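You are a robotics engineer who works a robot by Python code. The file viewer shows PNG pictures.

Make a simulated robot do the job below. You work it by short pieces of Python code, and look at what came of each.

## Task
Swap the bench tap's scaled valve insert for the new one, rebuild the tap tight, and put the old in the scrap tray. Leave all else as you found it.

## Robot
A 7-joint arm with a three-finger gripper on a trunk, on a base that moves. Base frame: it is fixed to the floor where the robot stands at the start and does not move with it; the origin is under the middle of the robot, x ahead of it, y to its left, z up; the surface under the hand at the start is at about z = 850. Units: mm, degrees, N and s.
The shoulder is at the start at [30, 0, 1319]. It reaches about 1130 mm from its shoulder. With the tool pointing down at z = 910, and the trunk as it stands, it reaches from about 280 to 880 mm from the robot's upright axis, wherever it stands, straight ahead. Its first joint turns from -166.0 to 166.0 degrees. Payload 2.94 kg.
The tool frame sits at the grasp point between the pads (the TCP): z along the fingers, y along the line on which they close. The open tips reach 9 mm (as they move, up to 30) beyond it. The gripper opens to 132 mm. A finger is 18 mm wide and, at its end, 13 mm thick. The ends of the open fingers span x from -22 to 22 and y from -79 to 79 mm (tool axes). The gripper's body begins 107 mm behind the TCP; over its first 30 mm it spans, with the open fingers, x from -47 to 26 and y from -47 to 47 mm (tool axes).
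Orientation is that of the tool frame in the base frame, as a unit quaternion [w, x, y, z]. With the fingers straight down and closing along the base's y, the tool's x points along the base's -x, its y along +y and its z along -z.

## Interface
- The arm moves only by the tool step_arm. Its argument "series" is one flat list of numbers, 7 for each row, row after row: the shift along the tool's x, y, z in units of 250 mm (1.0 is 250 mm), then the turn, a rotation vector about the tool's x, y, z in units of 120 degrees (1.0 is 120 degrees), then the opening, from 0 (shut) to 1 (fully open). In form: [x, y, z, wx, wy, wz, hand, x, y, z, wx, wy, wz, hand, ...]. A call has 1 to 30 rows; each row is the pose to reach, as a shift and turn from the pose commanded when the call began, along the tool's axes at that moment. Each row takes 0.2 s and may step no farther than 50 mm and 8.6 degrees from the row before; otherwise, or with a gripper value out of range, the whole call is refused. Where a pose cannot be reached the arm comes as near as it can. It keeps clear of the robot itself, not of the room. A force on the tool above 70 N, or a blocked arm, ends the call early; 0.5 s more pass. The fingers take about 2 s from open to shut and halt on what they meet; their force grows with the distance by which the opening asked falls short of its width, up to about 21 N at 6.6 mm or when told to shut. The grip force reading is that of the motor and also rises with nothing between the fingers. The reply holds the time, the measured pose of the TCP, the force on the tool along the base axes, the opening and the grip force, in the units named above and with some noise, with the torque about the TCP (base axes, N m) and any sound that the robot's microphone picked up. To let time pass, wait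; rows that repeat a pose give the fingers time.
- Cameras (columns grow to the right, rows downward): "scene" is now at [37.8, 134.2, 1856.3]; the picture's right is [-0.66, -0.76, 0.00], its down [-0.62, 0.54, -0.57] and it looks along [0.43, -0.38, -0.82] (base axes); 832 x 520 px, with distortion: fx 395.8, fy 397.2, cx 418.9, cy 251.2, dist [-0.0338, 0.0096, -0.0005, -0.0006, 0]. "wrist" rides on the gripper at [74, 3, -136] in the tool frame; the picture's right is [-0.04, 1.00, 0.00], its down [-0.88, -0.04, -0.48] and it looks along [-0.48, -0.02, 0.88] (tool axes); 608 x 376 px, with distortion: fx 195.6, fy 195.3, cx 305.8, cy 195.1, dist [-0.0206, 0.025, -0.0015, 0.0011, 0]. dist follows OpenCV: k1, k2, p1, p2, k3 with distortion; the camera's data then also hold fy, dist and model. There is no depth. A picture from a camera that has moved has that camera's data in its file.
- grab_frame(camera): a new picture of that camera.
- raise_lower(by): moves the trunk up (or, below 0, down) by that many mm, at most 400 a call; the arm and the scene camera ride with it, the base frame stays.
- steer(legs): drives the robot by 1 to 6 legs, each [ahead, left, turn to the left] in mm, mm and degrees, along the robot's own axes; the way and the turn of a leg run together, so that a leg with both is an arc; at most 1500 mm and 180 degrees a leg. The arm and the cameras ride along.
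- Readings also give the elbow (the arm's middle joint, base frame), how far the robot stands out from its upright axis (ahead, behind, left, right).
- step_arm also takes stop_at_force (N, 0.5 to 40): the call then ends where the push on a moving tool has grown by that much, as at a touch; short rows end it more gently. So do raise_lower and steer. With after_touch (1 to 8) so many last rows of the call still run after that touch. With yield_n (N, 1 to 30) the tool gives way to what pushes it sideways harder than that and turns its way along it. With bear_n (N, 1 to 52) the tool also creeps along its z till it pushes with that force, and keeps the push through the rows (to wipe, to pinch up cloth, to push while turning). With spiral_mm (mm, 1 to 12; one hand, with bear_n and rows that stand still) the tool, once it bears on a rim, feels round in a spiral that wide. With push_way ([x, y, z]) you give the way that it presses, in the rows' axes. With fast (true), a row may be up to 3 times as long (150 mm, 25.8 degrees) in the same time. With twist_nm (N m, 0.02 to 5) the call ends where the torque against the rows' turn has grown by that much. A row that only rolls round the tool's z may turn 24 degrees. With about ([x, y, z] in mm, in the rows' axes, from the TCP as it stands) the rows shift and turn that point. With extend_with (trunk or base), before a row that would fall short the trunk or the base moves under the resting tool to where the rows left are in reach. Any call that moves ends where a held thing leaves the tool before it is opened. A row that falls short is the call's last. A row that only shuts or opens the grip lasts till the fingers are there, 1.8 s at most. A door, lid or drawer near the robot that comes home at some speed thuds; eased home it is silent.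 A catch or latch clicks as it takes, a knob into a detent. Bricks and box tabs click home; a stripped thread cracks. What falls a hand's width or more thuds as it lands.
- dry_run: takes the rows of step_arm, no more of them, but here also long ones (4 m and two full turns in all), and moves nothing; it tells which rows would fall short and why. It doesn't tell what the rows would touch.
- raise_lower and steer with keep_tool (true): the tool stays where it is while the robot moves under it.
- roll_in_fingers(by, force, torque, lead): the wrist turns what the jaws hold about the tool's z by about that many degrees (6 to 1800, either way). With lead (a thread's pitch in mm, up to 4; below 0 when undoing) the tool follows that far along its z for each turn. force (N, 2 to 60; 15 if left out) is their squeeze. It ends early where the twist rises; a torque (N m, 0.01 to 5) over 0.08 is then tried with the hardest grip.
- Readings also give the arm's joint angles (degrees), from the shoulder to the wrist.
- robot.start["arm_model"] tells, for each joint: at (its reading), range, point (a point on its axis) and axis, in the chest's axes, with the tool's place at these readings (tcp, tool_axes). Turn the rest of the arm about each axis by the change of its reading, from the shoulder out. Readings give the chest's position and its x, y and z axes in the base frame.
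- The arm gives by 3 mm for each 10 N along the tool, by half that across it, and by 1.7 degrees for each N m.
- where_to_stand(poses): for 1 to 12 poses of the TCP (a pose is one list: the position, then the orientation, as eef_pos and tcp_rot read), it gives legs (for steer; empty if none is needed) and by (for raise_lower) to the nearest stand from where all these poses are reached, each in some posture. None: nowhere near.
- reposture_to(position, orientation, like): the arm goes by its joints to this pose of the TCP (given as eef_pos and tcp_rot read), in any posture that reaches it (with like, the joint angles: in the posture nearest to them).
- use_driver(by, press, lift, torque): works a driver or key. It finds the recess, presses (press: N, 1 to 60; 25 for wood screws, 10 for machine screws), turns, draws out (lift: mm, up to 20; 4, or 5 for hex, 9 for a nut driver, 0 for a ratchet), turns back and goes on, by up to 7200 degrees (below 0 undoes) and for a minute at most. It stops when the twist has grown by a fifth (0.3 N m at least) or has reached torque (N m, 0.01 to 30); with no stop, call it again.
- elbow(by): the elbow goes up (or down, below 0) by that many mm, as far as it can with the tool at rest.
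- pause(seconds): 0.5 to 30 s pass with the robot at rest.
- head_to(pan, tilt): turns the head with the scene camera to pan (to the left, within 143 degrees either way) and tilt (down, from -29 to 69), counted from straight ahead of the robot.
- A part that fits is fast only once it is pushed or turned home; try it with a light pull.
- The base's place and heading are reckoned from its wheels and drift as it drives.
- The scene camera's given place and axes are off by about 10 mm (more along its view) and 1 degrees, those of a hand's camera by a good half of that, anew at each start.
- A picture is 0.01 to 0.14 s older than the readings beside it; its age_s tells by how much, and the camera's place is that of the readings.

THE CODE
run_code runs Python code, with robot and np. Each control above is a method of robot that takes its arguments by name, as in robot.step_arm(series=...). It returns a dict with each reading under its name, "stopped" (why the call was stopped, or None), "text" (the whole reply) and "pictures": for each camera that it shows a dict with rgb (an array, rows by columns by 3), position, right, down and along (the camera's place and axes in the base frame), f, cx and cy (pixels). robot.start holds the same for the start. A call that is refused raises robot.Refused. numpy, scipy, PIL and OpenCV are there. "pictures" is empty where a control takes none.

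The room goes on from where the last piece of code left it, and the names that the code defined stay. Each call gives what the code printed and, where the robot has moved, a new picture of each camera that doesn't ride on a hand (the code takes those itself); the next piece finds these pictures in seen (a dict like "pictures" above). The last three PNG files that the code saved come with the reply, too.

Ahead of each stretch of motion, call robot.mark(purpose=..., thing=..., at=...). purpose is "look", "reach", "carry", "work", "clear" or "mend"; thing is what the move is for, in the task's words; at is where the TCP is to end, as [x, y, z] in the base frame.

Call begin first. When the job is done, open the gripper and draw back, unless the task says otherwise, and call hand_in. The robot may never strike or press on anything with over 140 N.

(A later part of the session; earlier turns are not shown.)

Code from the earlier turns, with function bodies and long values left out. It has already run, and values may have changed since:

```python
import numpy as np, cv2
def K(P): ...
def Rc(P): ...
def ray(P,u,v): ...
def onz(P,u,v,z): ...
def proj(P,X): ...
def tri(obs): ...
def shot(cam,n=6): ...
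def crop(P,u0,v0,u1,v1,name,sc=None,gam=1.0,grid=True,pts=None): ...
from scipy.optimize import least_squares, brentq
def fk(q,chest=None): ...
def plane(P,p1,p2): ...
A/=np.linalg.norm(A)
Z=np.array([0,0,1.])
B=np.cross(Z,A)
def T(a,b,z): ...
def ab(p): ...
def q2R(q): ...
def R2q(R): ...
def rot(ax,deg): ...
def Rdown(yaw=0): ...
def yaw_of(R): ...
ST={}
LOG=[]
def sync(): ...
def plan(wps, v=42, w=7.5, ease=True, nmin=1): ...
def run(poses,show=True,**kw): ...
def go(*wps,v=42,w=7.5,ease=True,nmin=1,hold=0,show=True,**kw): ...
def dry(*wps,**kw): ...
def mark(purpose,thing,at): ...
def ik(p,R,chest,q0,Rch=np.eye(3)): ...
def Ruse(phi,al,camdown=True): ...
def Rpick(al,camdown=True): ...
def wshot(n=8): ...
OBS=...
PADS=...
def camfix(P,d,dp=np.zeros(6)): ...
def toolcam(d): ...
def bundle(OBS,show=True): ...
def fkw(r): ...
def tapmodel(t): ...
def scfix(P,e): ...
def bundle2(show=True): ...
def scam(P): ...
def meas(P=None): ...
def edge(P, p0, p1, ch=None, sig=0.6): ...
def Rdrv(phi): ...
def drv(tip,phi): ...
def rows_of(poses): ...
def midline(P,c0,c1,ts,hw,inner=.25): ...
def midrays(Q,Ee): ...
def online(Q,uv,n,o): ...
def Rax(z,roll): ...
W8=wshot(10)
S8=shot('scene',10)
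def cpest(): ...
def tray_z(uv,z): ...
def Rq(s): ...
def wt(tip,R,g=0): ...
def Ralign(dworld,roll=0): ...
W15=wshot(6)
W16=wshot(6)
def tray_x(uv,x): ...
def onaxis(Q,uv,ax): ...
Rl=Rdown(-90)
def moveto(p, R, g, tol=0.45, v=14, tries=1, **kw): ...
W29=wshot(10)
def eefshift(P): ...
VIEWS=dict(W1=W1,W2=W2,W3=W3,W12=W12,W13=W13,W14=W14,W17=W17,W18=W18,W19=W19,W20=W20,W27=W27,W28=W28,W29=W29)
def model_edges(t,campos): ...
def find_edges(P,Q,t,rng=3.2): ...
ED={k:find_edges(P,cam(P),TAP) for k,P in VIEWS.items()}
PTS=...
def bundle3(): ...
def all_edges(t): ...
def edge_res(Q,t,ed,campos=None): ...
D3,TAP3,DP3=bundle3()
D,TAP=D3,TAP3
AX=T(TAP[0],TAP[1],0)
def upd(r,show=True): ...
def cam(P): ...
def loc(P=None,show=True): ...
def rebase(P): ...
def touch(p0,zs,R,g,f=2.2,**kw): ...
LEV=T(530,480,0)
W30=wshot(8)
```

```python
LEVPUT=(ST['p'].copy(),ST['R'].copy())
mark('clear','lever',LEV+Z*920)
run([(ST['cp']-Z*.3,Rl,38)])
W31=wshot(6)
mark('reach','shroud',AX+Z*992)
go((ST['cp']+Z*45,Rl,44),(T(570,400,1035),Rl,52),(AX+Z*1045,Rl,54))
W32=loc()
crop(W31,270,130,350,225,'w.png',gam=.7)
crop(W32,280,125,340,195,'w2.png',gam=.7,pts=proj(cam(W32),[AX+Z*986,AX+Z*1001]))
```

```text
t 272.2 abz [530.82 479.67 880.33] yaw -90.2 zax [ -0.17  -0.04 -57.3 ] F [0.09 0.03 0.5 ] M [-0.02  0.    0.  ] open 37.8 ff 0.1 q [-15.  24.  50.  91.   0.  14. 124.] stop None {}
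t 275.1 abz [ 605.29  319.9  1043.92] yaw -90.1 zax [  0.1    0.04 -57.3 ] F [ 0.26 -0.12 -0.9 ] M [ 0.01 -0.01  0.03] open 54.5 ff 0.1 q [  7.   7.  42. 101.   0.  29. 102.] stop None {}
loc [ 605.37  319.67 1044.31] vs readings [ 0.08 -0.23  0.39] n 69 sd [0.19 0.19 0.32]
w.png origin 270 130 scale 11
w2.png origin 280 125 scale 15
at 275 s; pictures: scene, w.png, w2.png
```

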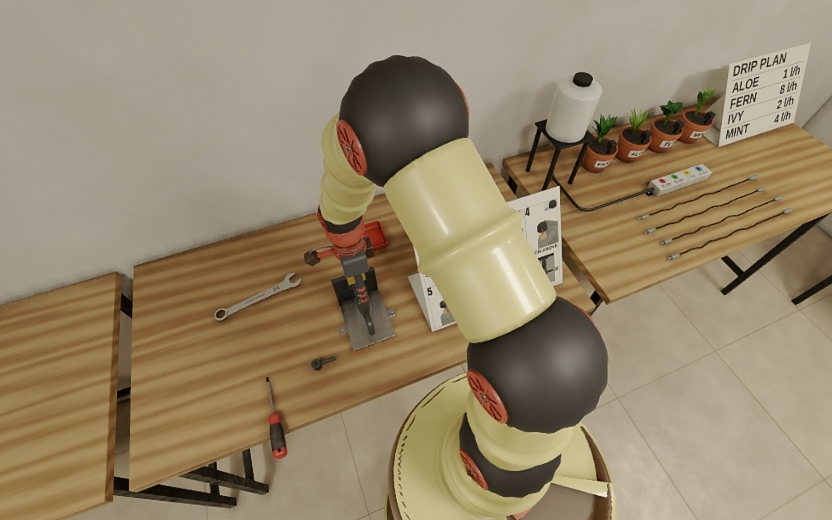

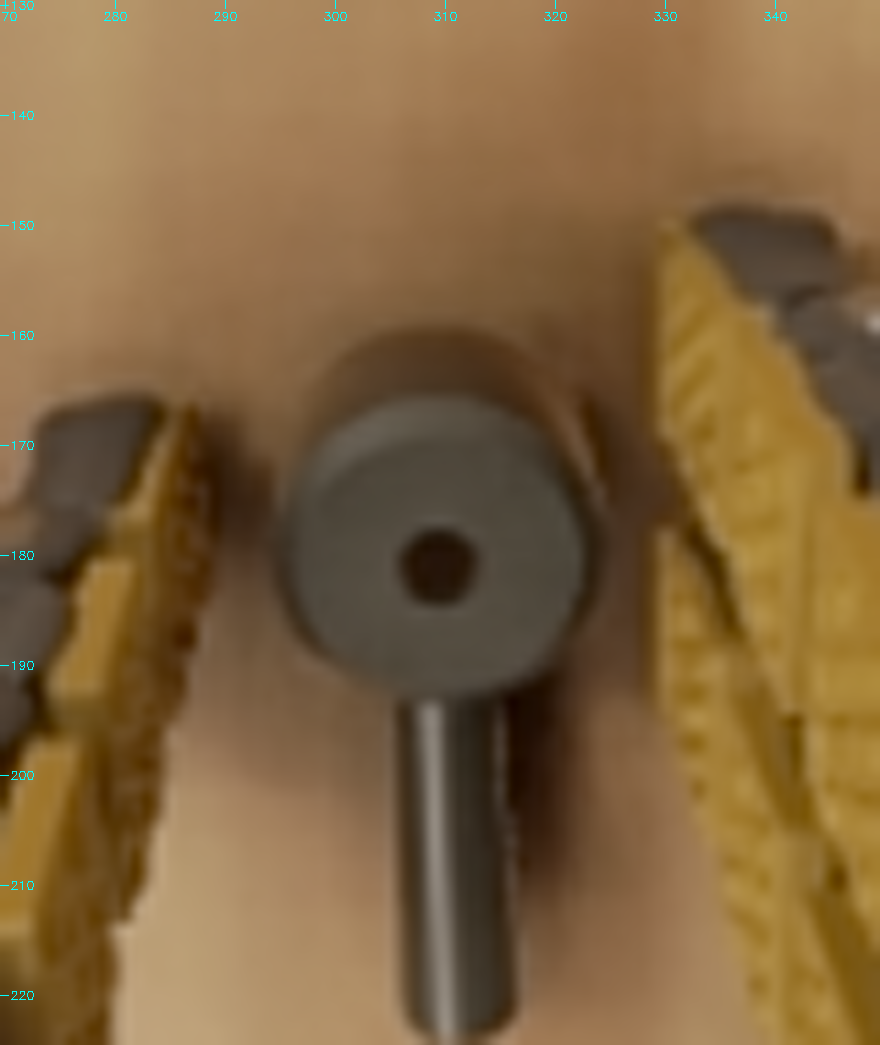

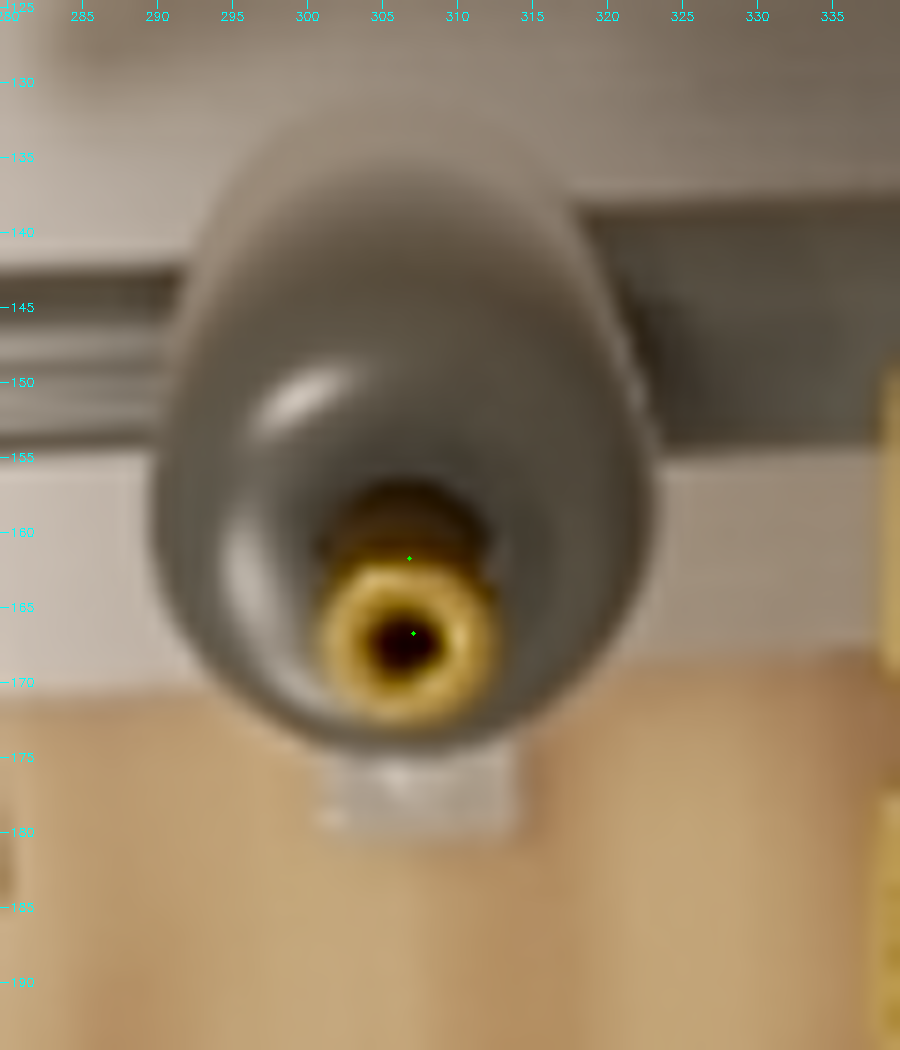

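```python
rebase(W32)
pg=AX+Z*992.5-Rl[:,1]*0.3-A*0.3
go((pg,Rl,48),v=16)
run([(pg,Rl,0),(pg,Rl,0)])
W33=loc()
mark('work','shroud',pg+Z*50)
r=run([(pg+Z*h,Rl,0) for h in (1,2,3,4,5.5,7,9)],stop_at_force=6)
W34=loc()
crop(W33,270,125,350,215,'w.png',gam=.7)
crop(W34,270,125,350,215,'w2.png',gam=.7)
```

```text
t 276.5 abz [603.34 322.71 992.33] yaw -90.1 zax [  0.01   0.42 -57.3 ] F [-0.44 -0.26  0.1 ] M [-0.02 -0.01 -0.01] open 48.9 ff 0.0 q [  7.  12.  45.  99.   1.  24. 102.] stop None {}
t 277.6 abz [603.01 323.1  992.27] yaw -90.1 zax [ -0.03   0.21 -57.3 ] F [-0.19 -0.07  0.4 ] M [0.02 0.02 0.  ] open 37.0 ff 20.7 q [  7.  12.  45.  99.   1.  24. 102.] stop None {'mean force': [0.04, -0.05, 0.04]}
loc [602.7  322.77 992.56] vs readings [-0.32 -0.33  0.29] n 66 sd [0.16 0.15 0.23]
t 279.5 abz [602.27 321.63 996.77] yaw -90.1 zax [ -0.1    0.21 -57.3 ] F [ 0.24 -0.98 -0.3 ] M [-0.01 -0.01  0.03] open 37.0 ff 20.6 q [  7.  12.  45.  99.   1.  24. 102.] stop stopped in row 7: the force on the tool changed by as much as was asked; the commanded pose now lies on the row's line, as far along as the tool got {}
loc [602.94 322.31 996.58] vs readings [ 0.66  0.68 -0.19] n 67 sd [0.16 0.15 0.23]
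w.png origin 270 125 scale 12
w2.png origin 270 125 scale 12
at 279 s; pictures: scene, w.png, w2.png
```

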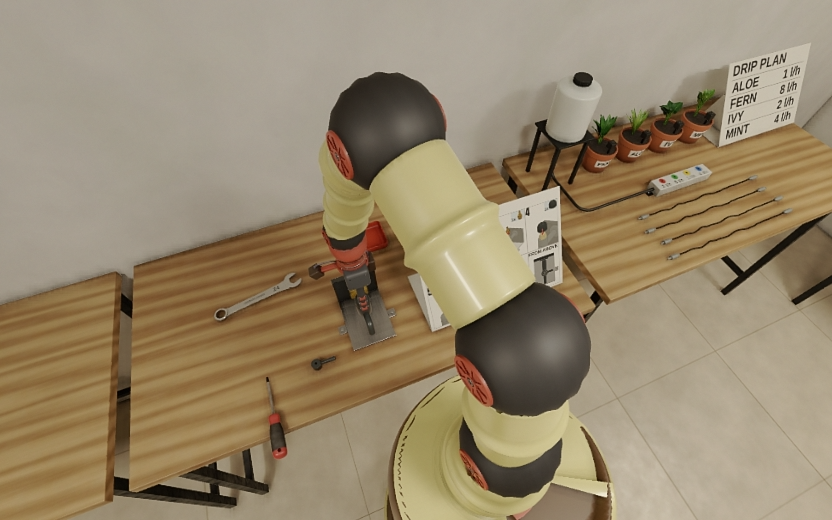

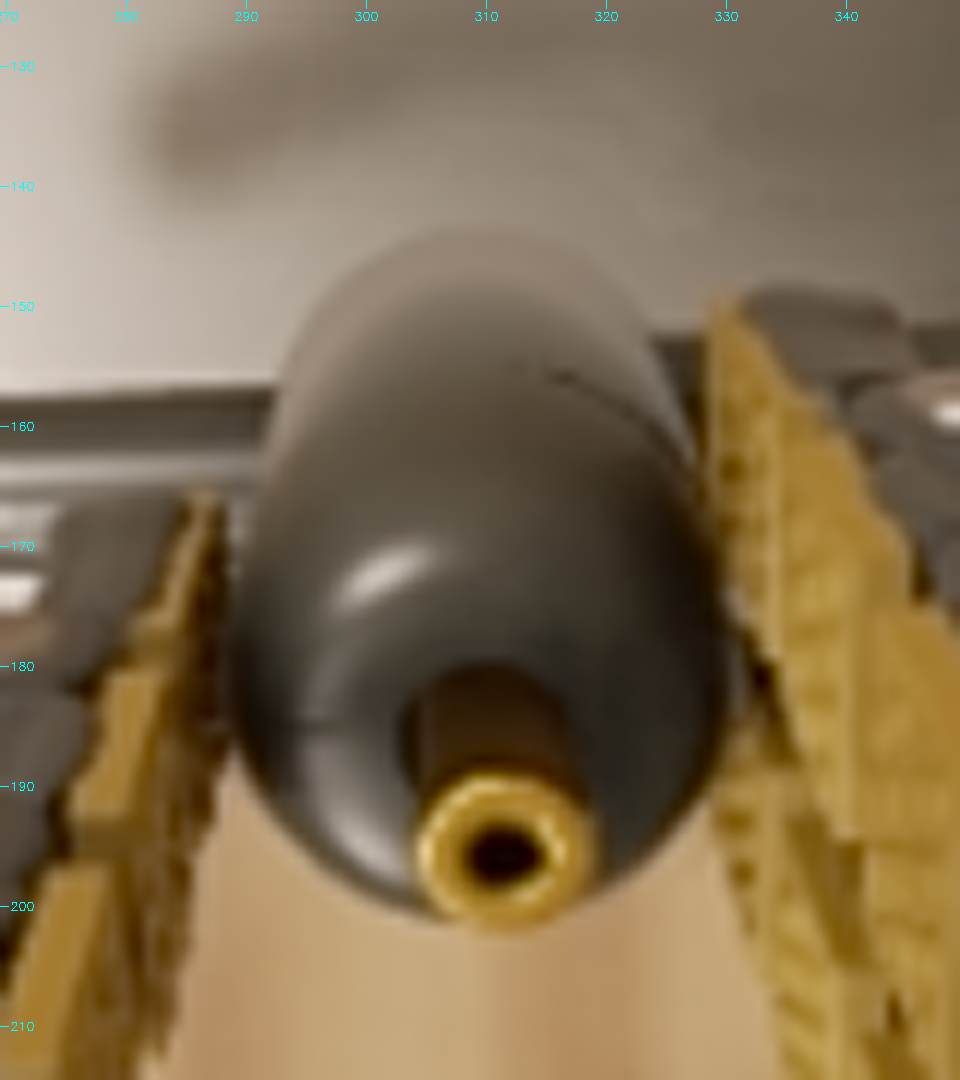

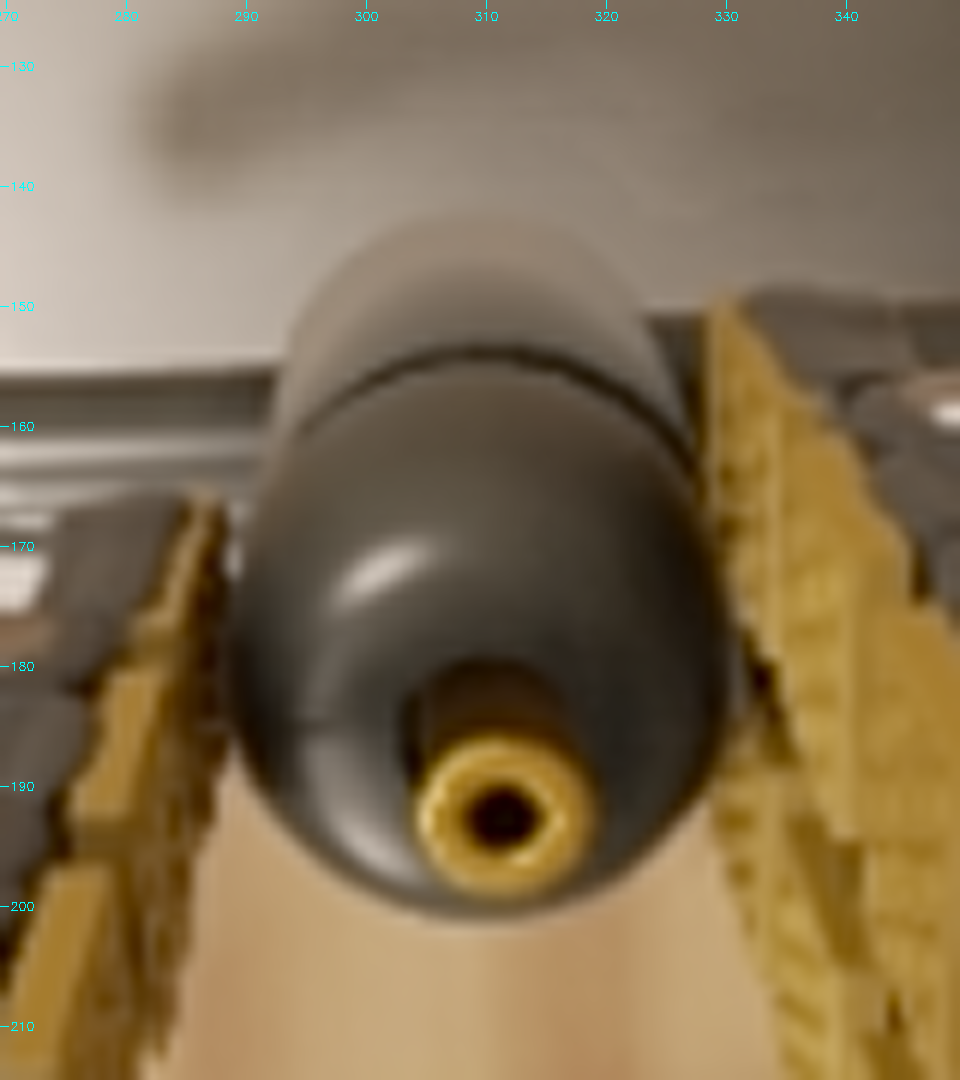

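```python
rebase(W34);ST['cR']=ST['R'].copy()
p0=T(603.9,321.5,0)
r=touch(p0,[996.6,997.2,998.5,1000,1002,1004,1007,1010,1014,1018,1022,1026,1030,1034,1038,1042,1046,1050],Rl,0,f=7)
W35=loc()
crop(W35,270,125,350,215,'w2.png',gam=.7)
```

```text
t 283.4 abz [ 604.17  321.56 1049.63] yaw -90.0 zax [  0.32   0.01 -57.3 ] F [-0.04  0.41 -0.3 ] M [-0.01 -0.    0.  ] open 37.0 ff 21.3 q [  7.   7.  42. 101.  -0.  30. 103.] stop None {}
loc [ 604.46  322.16 1049.6 ] vs readings [ 0.28  0.6  -0.03] n 63 sd [0.2  0.19 0.33]
w2.png origin 270 125 scale 12
at 283 s; pictures: scene, w2.png
```

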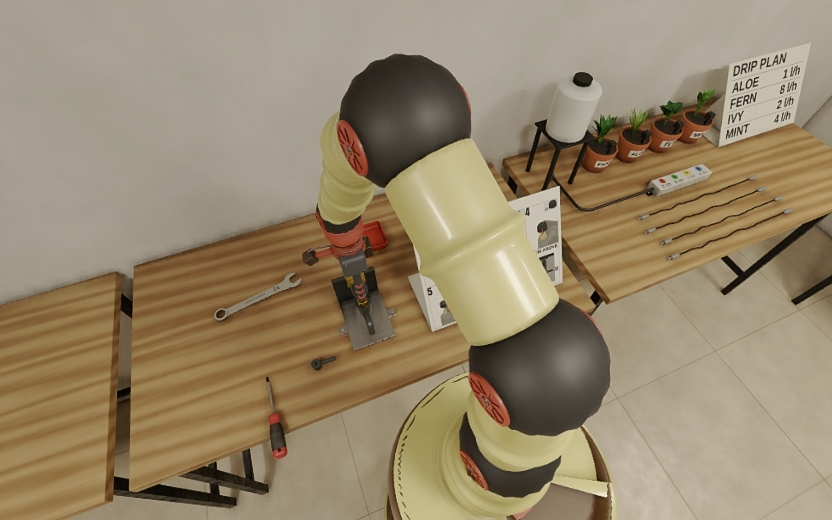

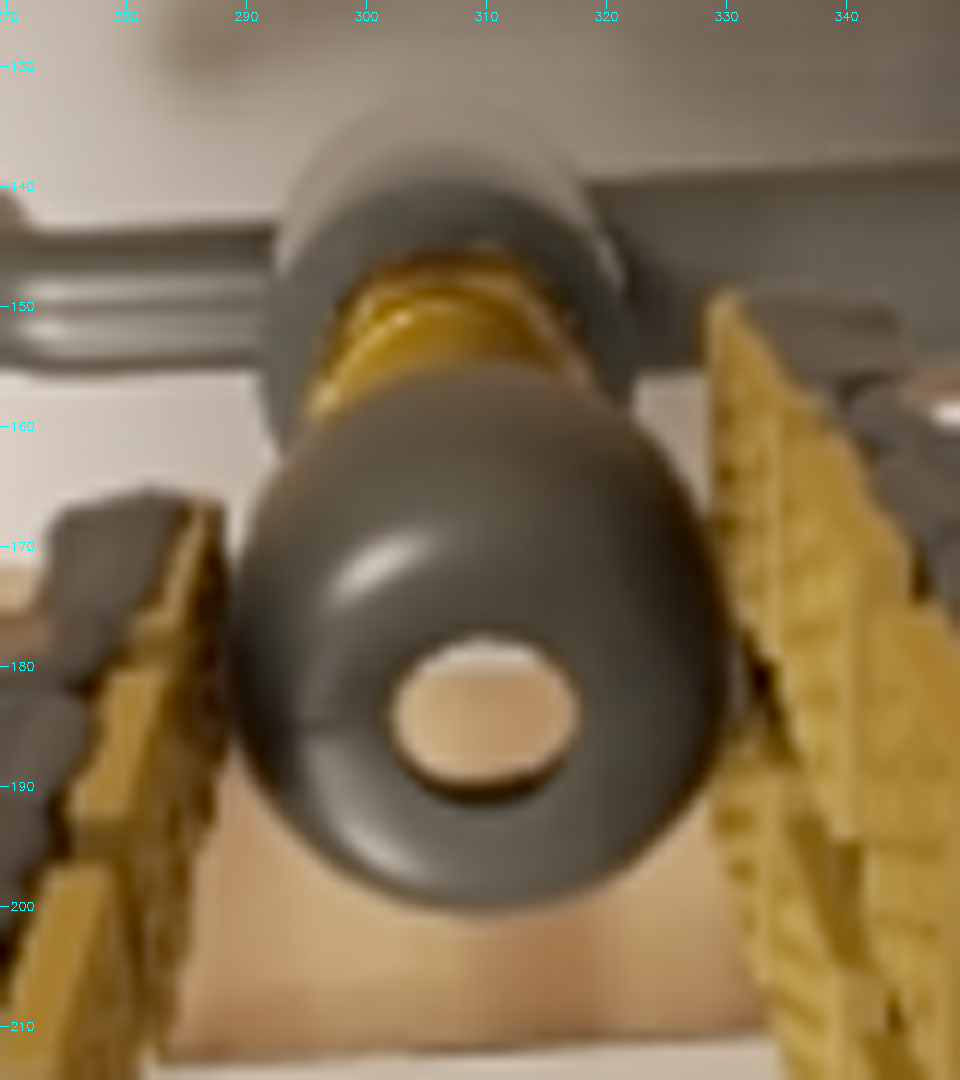

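```python
SHR=T(620,468,0);rebase(W35)
mark('carry','shroud',SHR+Z*884)
go((T(625,355,1046),Rdown(-60),0))
W36=loc()
Rs=Rdown(0)
go((T(622,440,985),Rdown(-25),0),(SHR+Z*892,Rs,0))
W37=wshot(8)
r=touch(SHR,np.arange(890,878,-1.2),Rs,0)
for P,n in ((W36,'w.png'),(W37,'w2.png')):
    u,v=proj(cam(P),AX+Z*975).astype(int)
    crop(P,u-40,v-35,u+40,v+35,n,gam=.7,pts=proj(cam(P),[AX+Z*958,AX+Z*1002]))
```

```text
t 285.0 abz [ 624.76  354.38 1045.42] yaw -60.1 zax [  0.13   0.03 -57.3 ] F [-0.07  0.19 -0.2 ] M [0.03 0.   0.03] open 37.0 ff 20.9 q [ 4. 10. 41. 97.  0. 31. 76.] stop None {}
loc [ 624.31  354.18 1045.79] vs readings [-0.45 -0.2   0.37] n 32 sd [0.24 0.35 0.45]
t 287.4 abz [619.52 468.03 889.29] yaw 0.2 zax [  0.15   0.07 -57.3 ] F [ 0.07 -0.5  -1.6 ] M [-0.02 -0.04  0.01] open 37.0 ff 21.0 q [-8. 30. 45. 84.  0. 21. 28.] stop None {}
t 289.9 abz [618.08 468.11 881.96] yaw 0.1 zax [  0.26   0.13 -57.3 ] F [-0.04  0.41 -0.6 ] M [ 0.    0.   -0.02] open 37.0 ff 21.4 q [-8. 31. 45. 83.  0. 20. 28.] stop stopped in row 10: the force on the tool changed by as much as was asked; the commanded pose now lies on the row's line, as far along as the tool got {}
w.png origin 239 141 scale 15
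w2.png origin -206 254 scale 15
at 290 s; pictures: scene, w.png, w2.png
```

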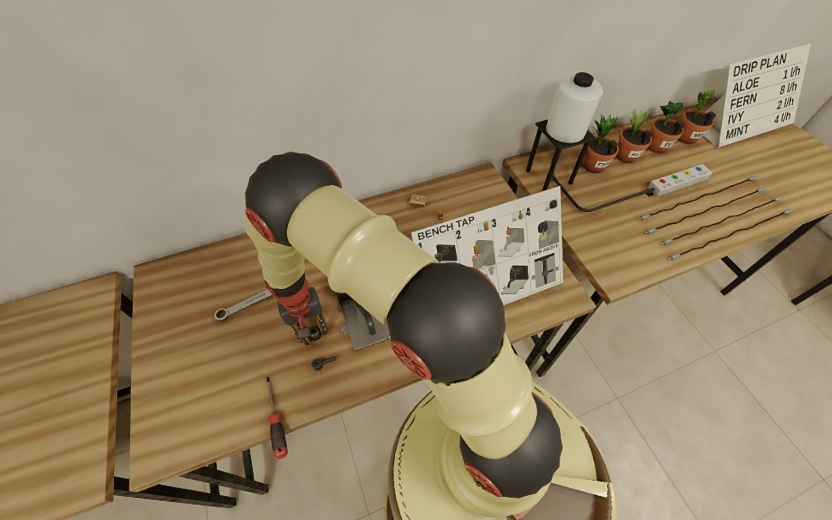

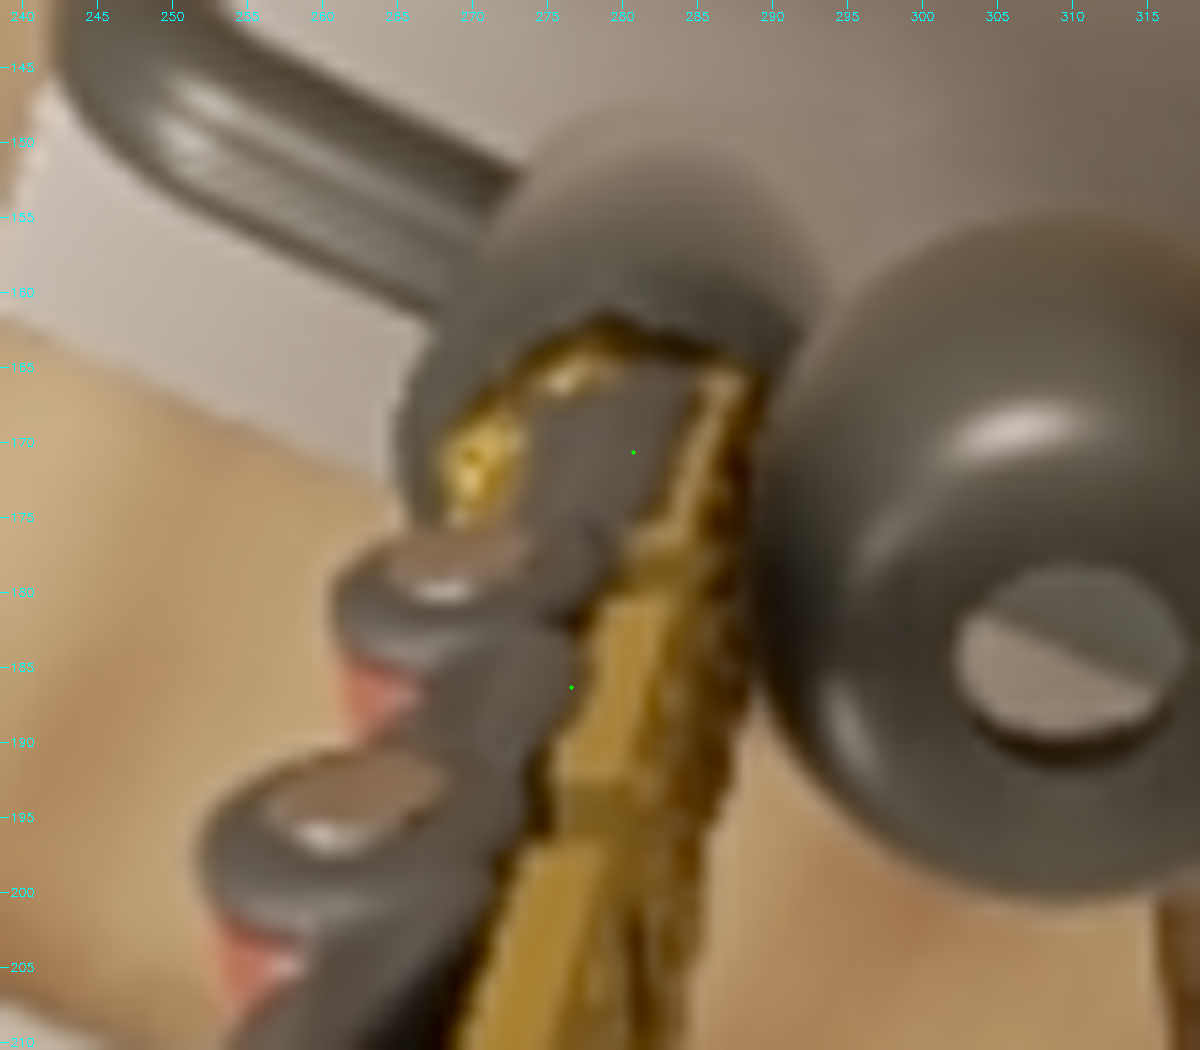

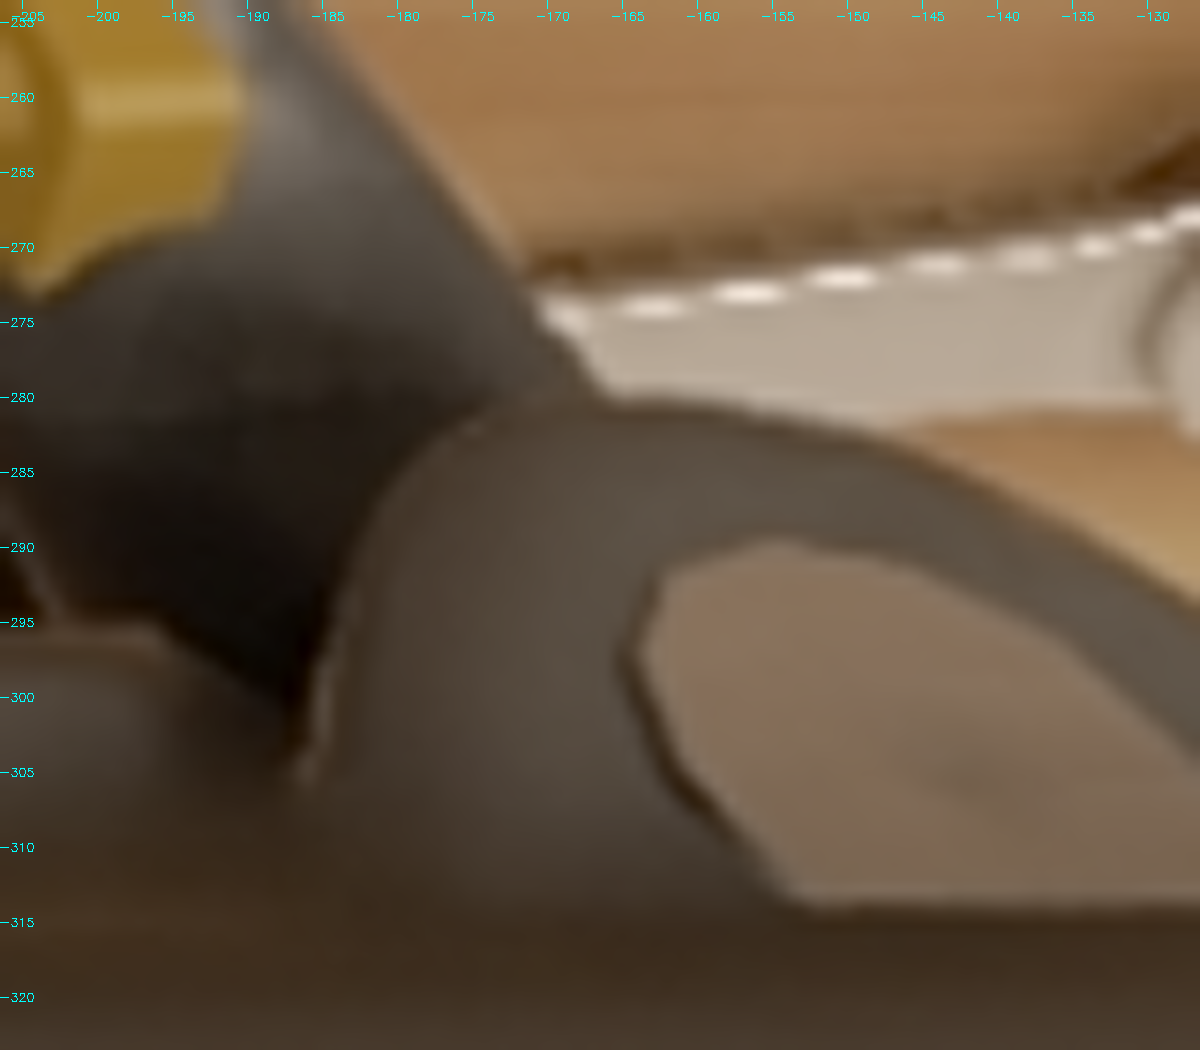

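```python
SHRPUT=(ST['p'].copy(),ST['R'].copy())
mark('clear','shroud',SHR+Z*930)
run([(ST['cp'],Rs,50)])
W38=wshot(6)
mark('reach','spanner',T(790,590,882))
go((ST['cp']+Z*45,Rs,54),(T(635,472,975),Rdown(5),54))
W39=wshot(10);S39=shot('scene',8)
u,v=proj(cam(W39),AX+Z*975).astype(int);print(u,v)
crop(W39,max(0,u-50),v-40,u+50,v+40,'w.png',gam=.7,pts=proj(cam(W39),[AX+Z*960.5,AX+Z*1002]))
crop(W39,330,150,608,310,'w2.png',gam=.8)
crop(W38,270,125,350,215,'w3.png',gam=.7)
```

```text
t 290.6 abz [619.52 466.82 881.29] yaw 0.1 zax [  0.21   0.06 -57.3 ] F [ 1.11 -0.13 -0.5 ] M [-0.01  0.02  0.03] open 50.0 ff 0.2 q [-8. 31. 45. 83.  0. 20. 28.] stop None {}
t 292.3 abz [635.96 473.01 973.76] yaw 5.0 zax [ -0.05  -0.36 -57.3 ] F [ 0.24 -0.66  0.6 ] M [-0.03 -0.01  0.02] open 54.1 ff 0.1 q [-8. 23. 41. 86. -0. 30. 23.] stop None {}
91 139
w.png origin 41 99 scale 13
w2.png origin 330 150 scale 5
w3.png origin 270 125 scale 12
at 292 s; pictures: scene, w.png, w2.png, w3.png
```

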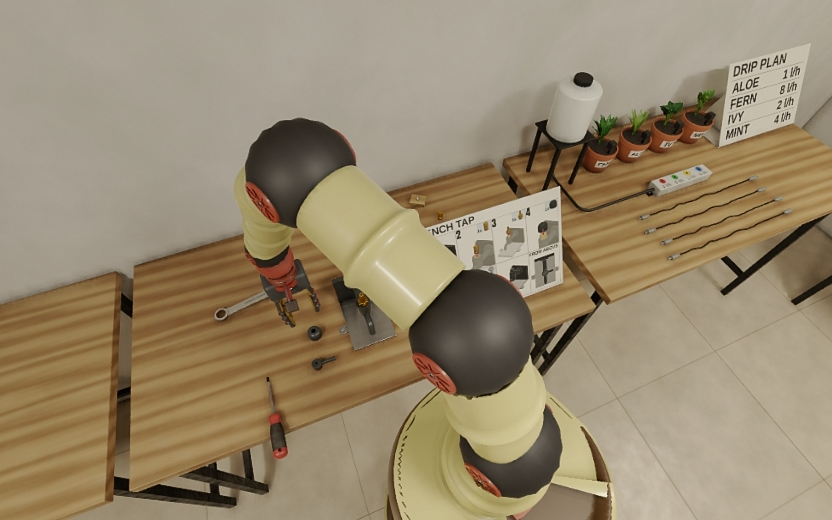

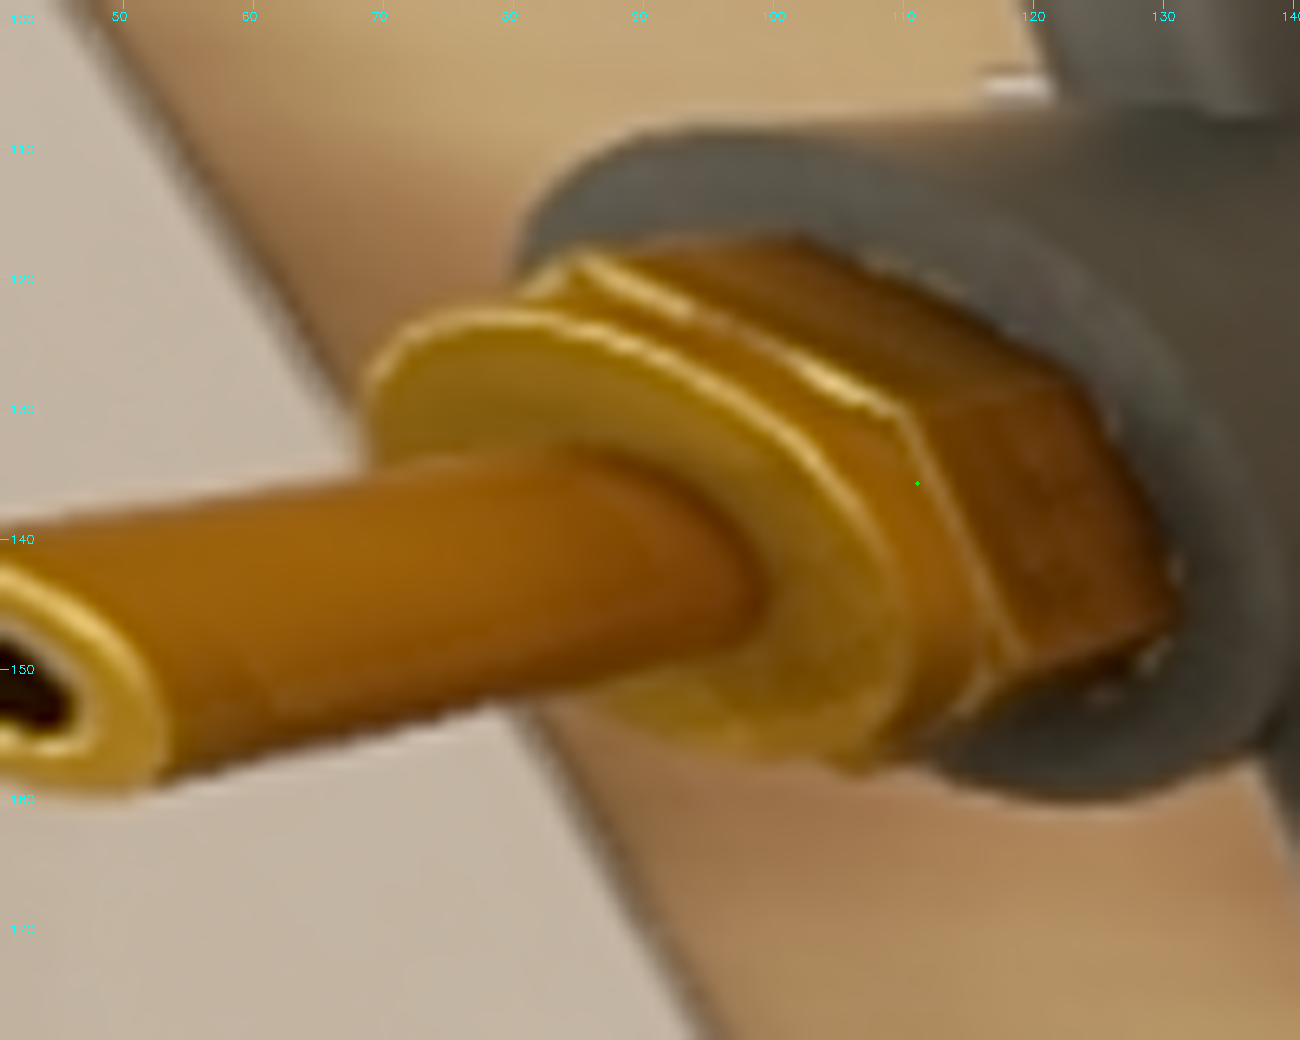

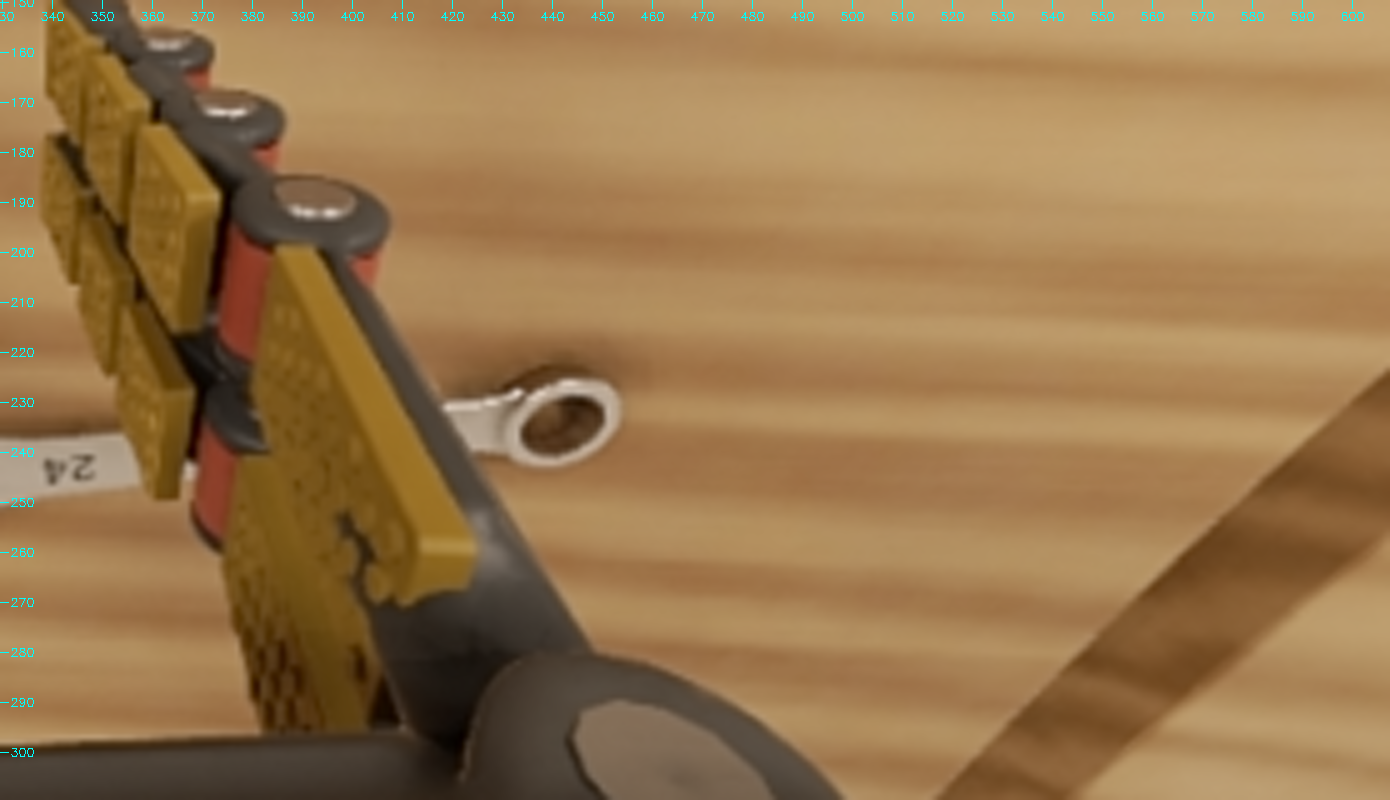

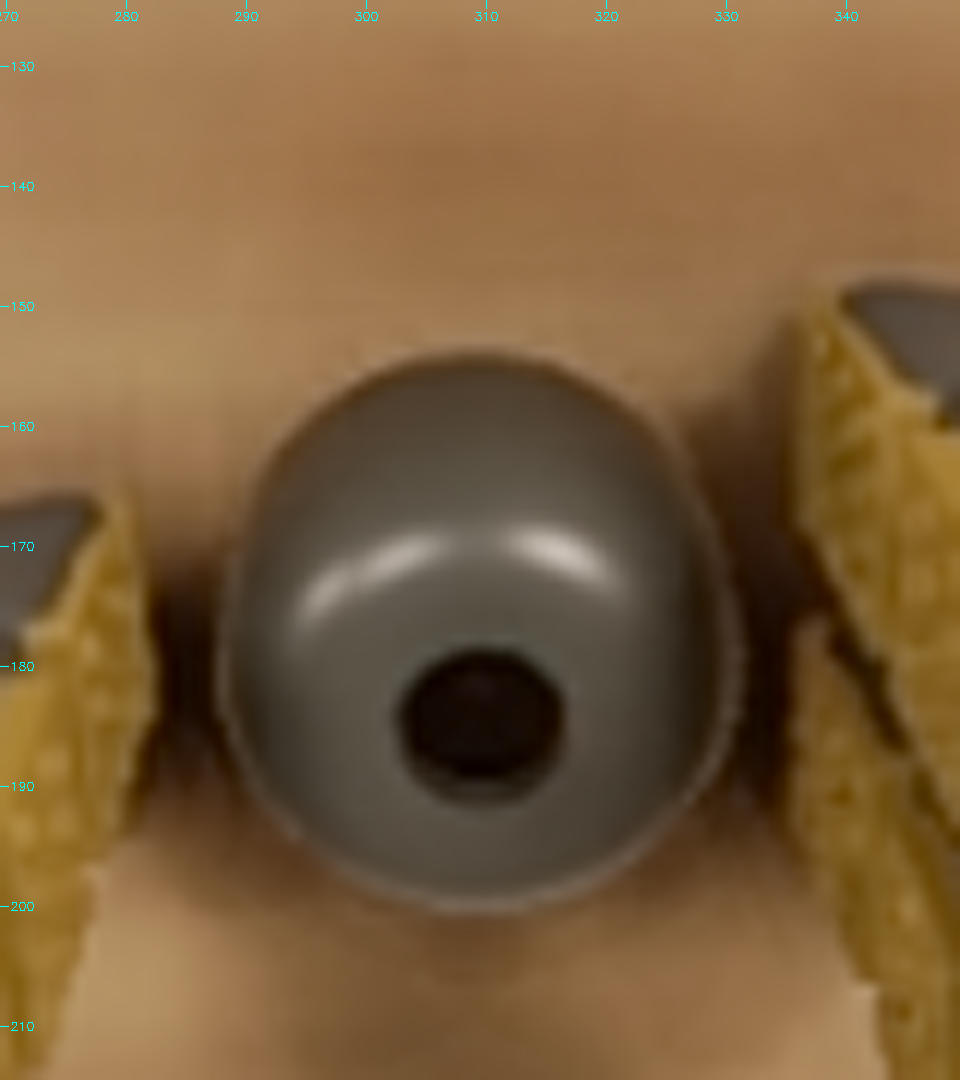

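```python
loc(W39);Q=cam(W39)
top=[(85.6,118.4),(110,130.3),(118.8,149.2),(106.8,157.6)];bot=[(102,116.3),(123.3,127.3),(131.2,145.4)]
def hexpts(th,z,R=13.7,c=None): 
    c=AX if c is None else c
    return np.array([c+Z*z+R*(rot(Z,th-60*i)@A) for i in range(6)])
def f(x):
    c=AX+T(x[4],x[5],0)
    return np.r_[(proj(Q,hexpts(x[0],x[1],x[3],c)[:4])-top).ravel(),(proj(Q,hexpts(x[0],x[2],x[3],c)[:3])-bot).ravel(),x[4]*.7,x[5]*.7]
s=least_squares(f,[170,970,960,13.8,0,0]);print(s.x,s.fun.round(1));HEX=s.x[0]%60
print('collar top',ab(onaxis(Q,(89.3,139.6),AX)),'spindle',ab(onaxis(Q,(41,150.3),AX)),'body top',ab(onaxis(Q,(110.5,134.3),AX)))
crop(W39,255,215,345,275,'w.png',gam=.8)
crop(S8,205,262,315,330,'s1.png')
```

```text
loc [635.39 473.4  974.43] vs readings [-0.57  0.39  0.67] n 50 sd [0.18 0.32 0.21]
[180.61 971.77 960.65  13.4   -0.31  -0.08] [ 0.1 -0.  -0.1 -0.3  0.2  0.  -0.2 -0.  -0.1  0.4  0.2  0.1  0.   0.  -0.2 -0.1]
collar top [603.34 320.85 976.47] spindle [ 604.09  321.04 1002.14] body top [602.79 320.72 960.36]
w.png origin 255 215 scale 15
s1.png origin 205 262 scale 12
at 292 s; pictures: w.png, s1.png
```

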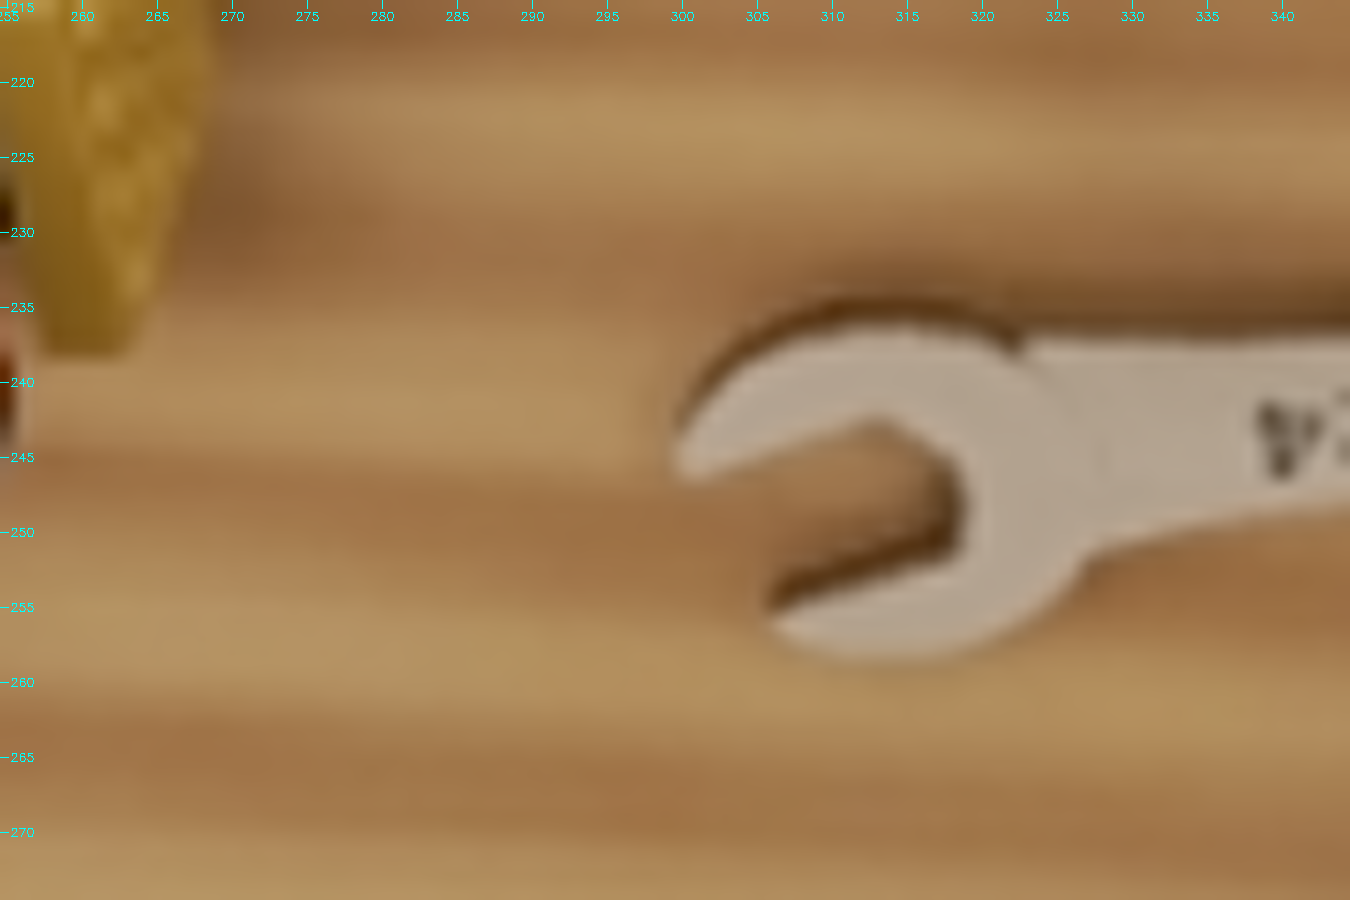

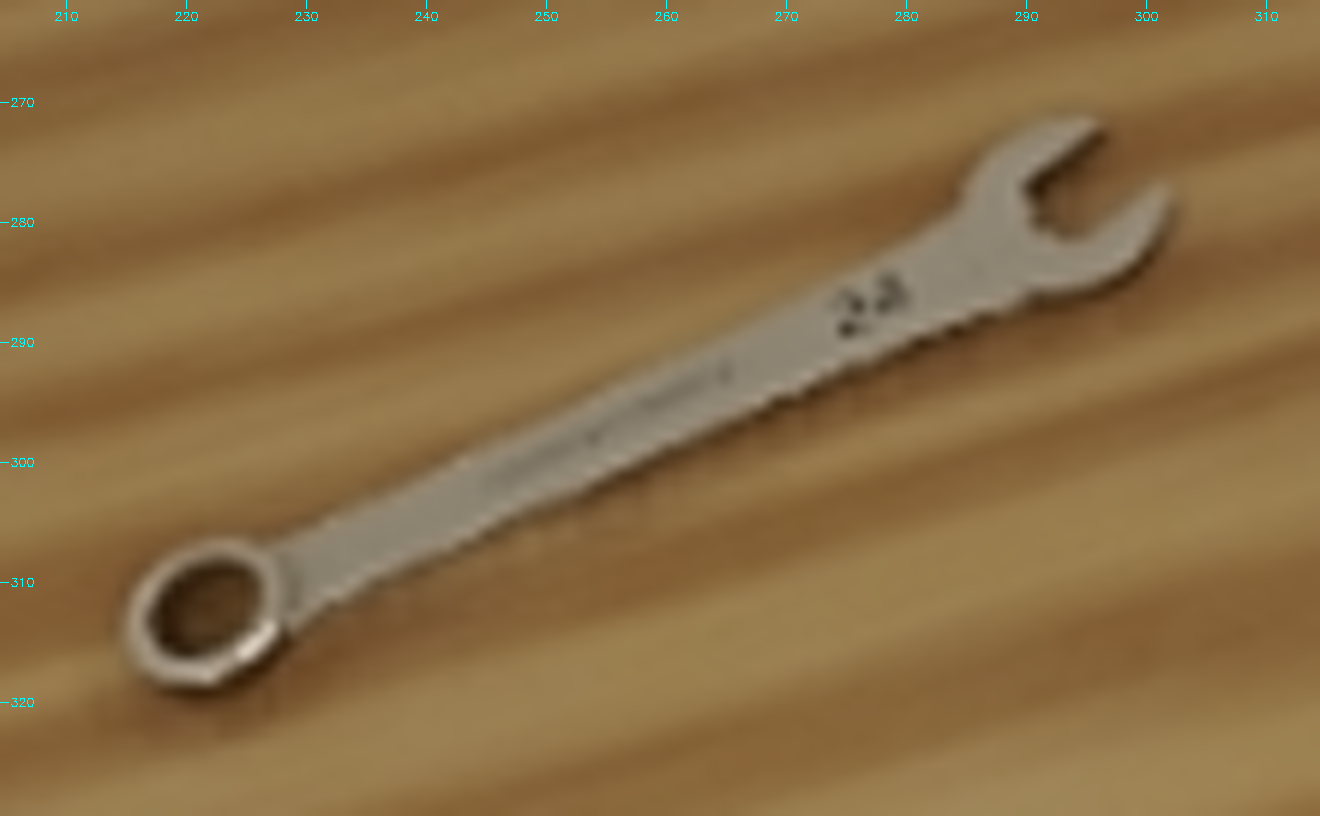

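```python
Qs=scam(S8)
rg,e=tri([(Q,441.9,233.7),(Qs,221.5,312.3),(cam(W15),268.8,105.0)]);print('ring',ab(rg),e)
for uv,us in (((300.7,246.5),(301.3,276.7)),((305.7,255.8),(296.6,271.8)),((313,242.6),(295,281.2)),((318.4,251.7),(289.6,276.8))): print(ab(onz(Q,*uv,858.5)),ab(onz(Qs,*us,858.5)))
for uv in ((345,237.3),(345,248.3),(328,237),(328,251.3),(425,229.6),(425,240)): print(ab(onz(Q,*uv,858.5)))
crop(W16,255,90,370,115,'w.png',gam=.8)
```

```text
ring [772.76 704.55 860.29] [array([0.12, 0.85]), array([0.8 , 0.23]), array([-0.69, -0.05])]
[808.61 468.46 858.5 ] [810.86 469.25 858.5 ]
[830.78 478.01 858.5 ] [833.59 479.14 858.5 ]
[798.89 489.43 858.5 ] [802.02 490.1  858.5 ]
[819.96 500.2  858.5 ] [823.5  502.41 858.5 ]
[785.28 543.04 858.5 ]
[810.34 546.44 858.5 ]
[785.54 514.13 858.5 ]
[818.44 517.18 858.5 ]
[764.67 674.   858.5 ]
[787.09 681.54 858.5 ]
w.png origin 255 90 scale 12
at 292 s; pictures: w.png
```

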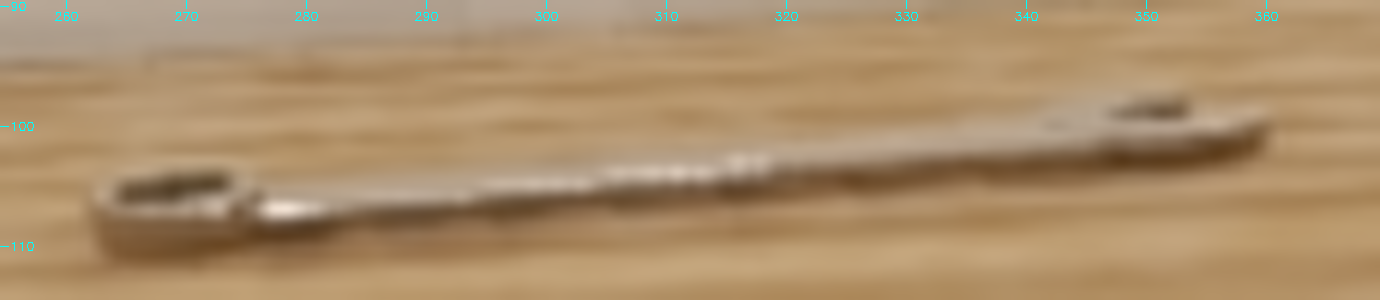

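```python
JW=T(810.5,487,0);RG=T(772.8,704.5,0);hd=(RG-JW)/np.linalg.norm(RG-JW)
yw=np.degrees(np.arctan2(hd@B,hd@A))-180;print(yw)
Rw=Rdown(yw);pg=JW+hd*145
rebase(W39)
mark('reach','spanner',pg+Z*880)
go((pg+Z*912,Rw,40))
W40=wshot(10)
crop(W40,255,75,365,275,'w.png',gam=.8,pts=proj(cam(W40),[JW+Z*858.5,RG+Z*860.3,pg+Z*857.5]))
```

```text
-80.16643603579288
t 295.5 abz [788.84 628.1  911.31] yaw -80.0 zax [ -0.25  -0.21 -57.3 ] F [0.02 0.54 0.2 ] M [0.01 0.   0.  ] open 41.3 ff 0.1 q [-13.  58.  24.  49.   0.  49. 113.] stop None {}
w.png origin 255 75 scale 5
at 295 s; pictures: scene, w.png
```

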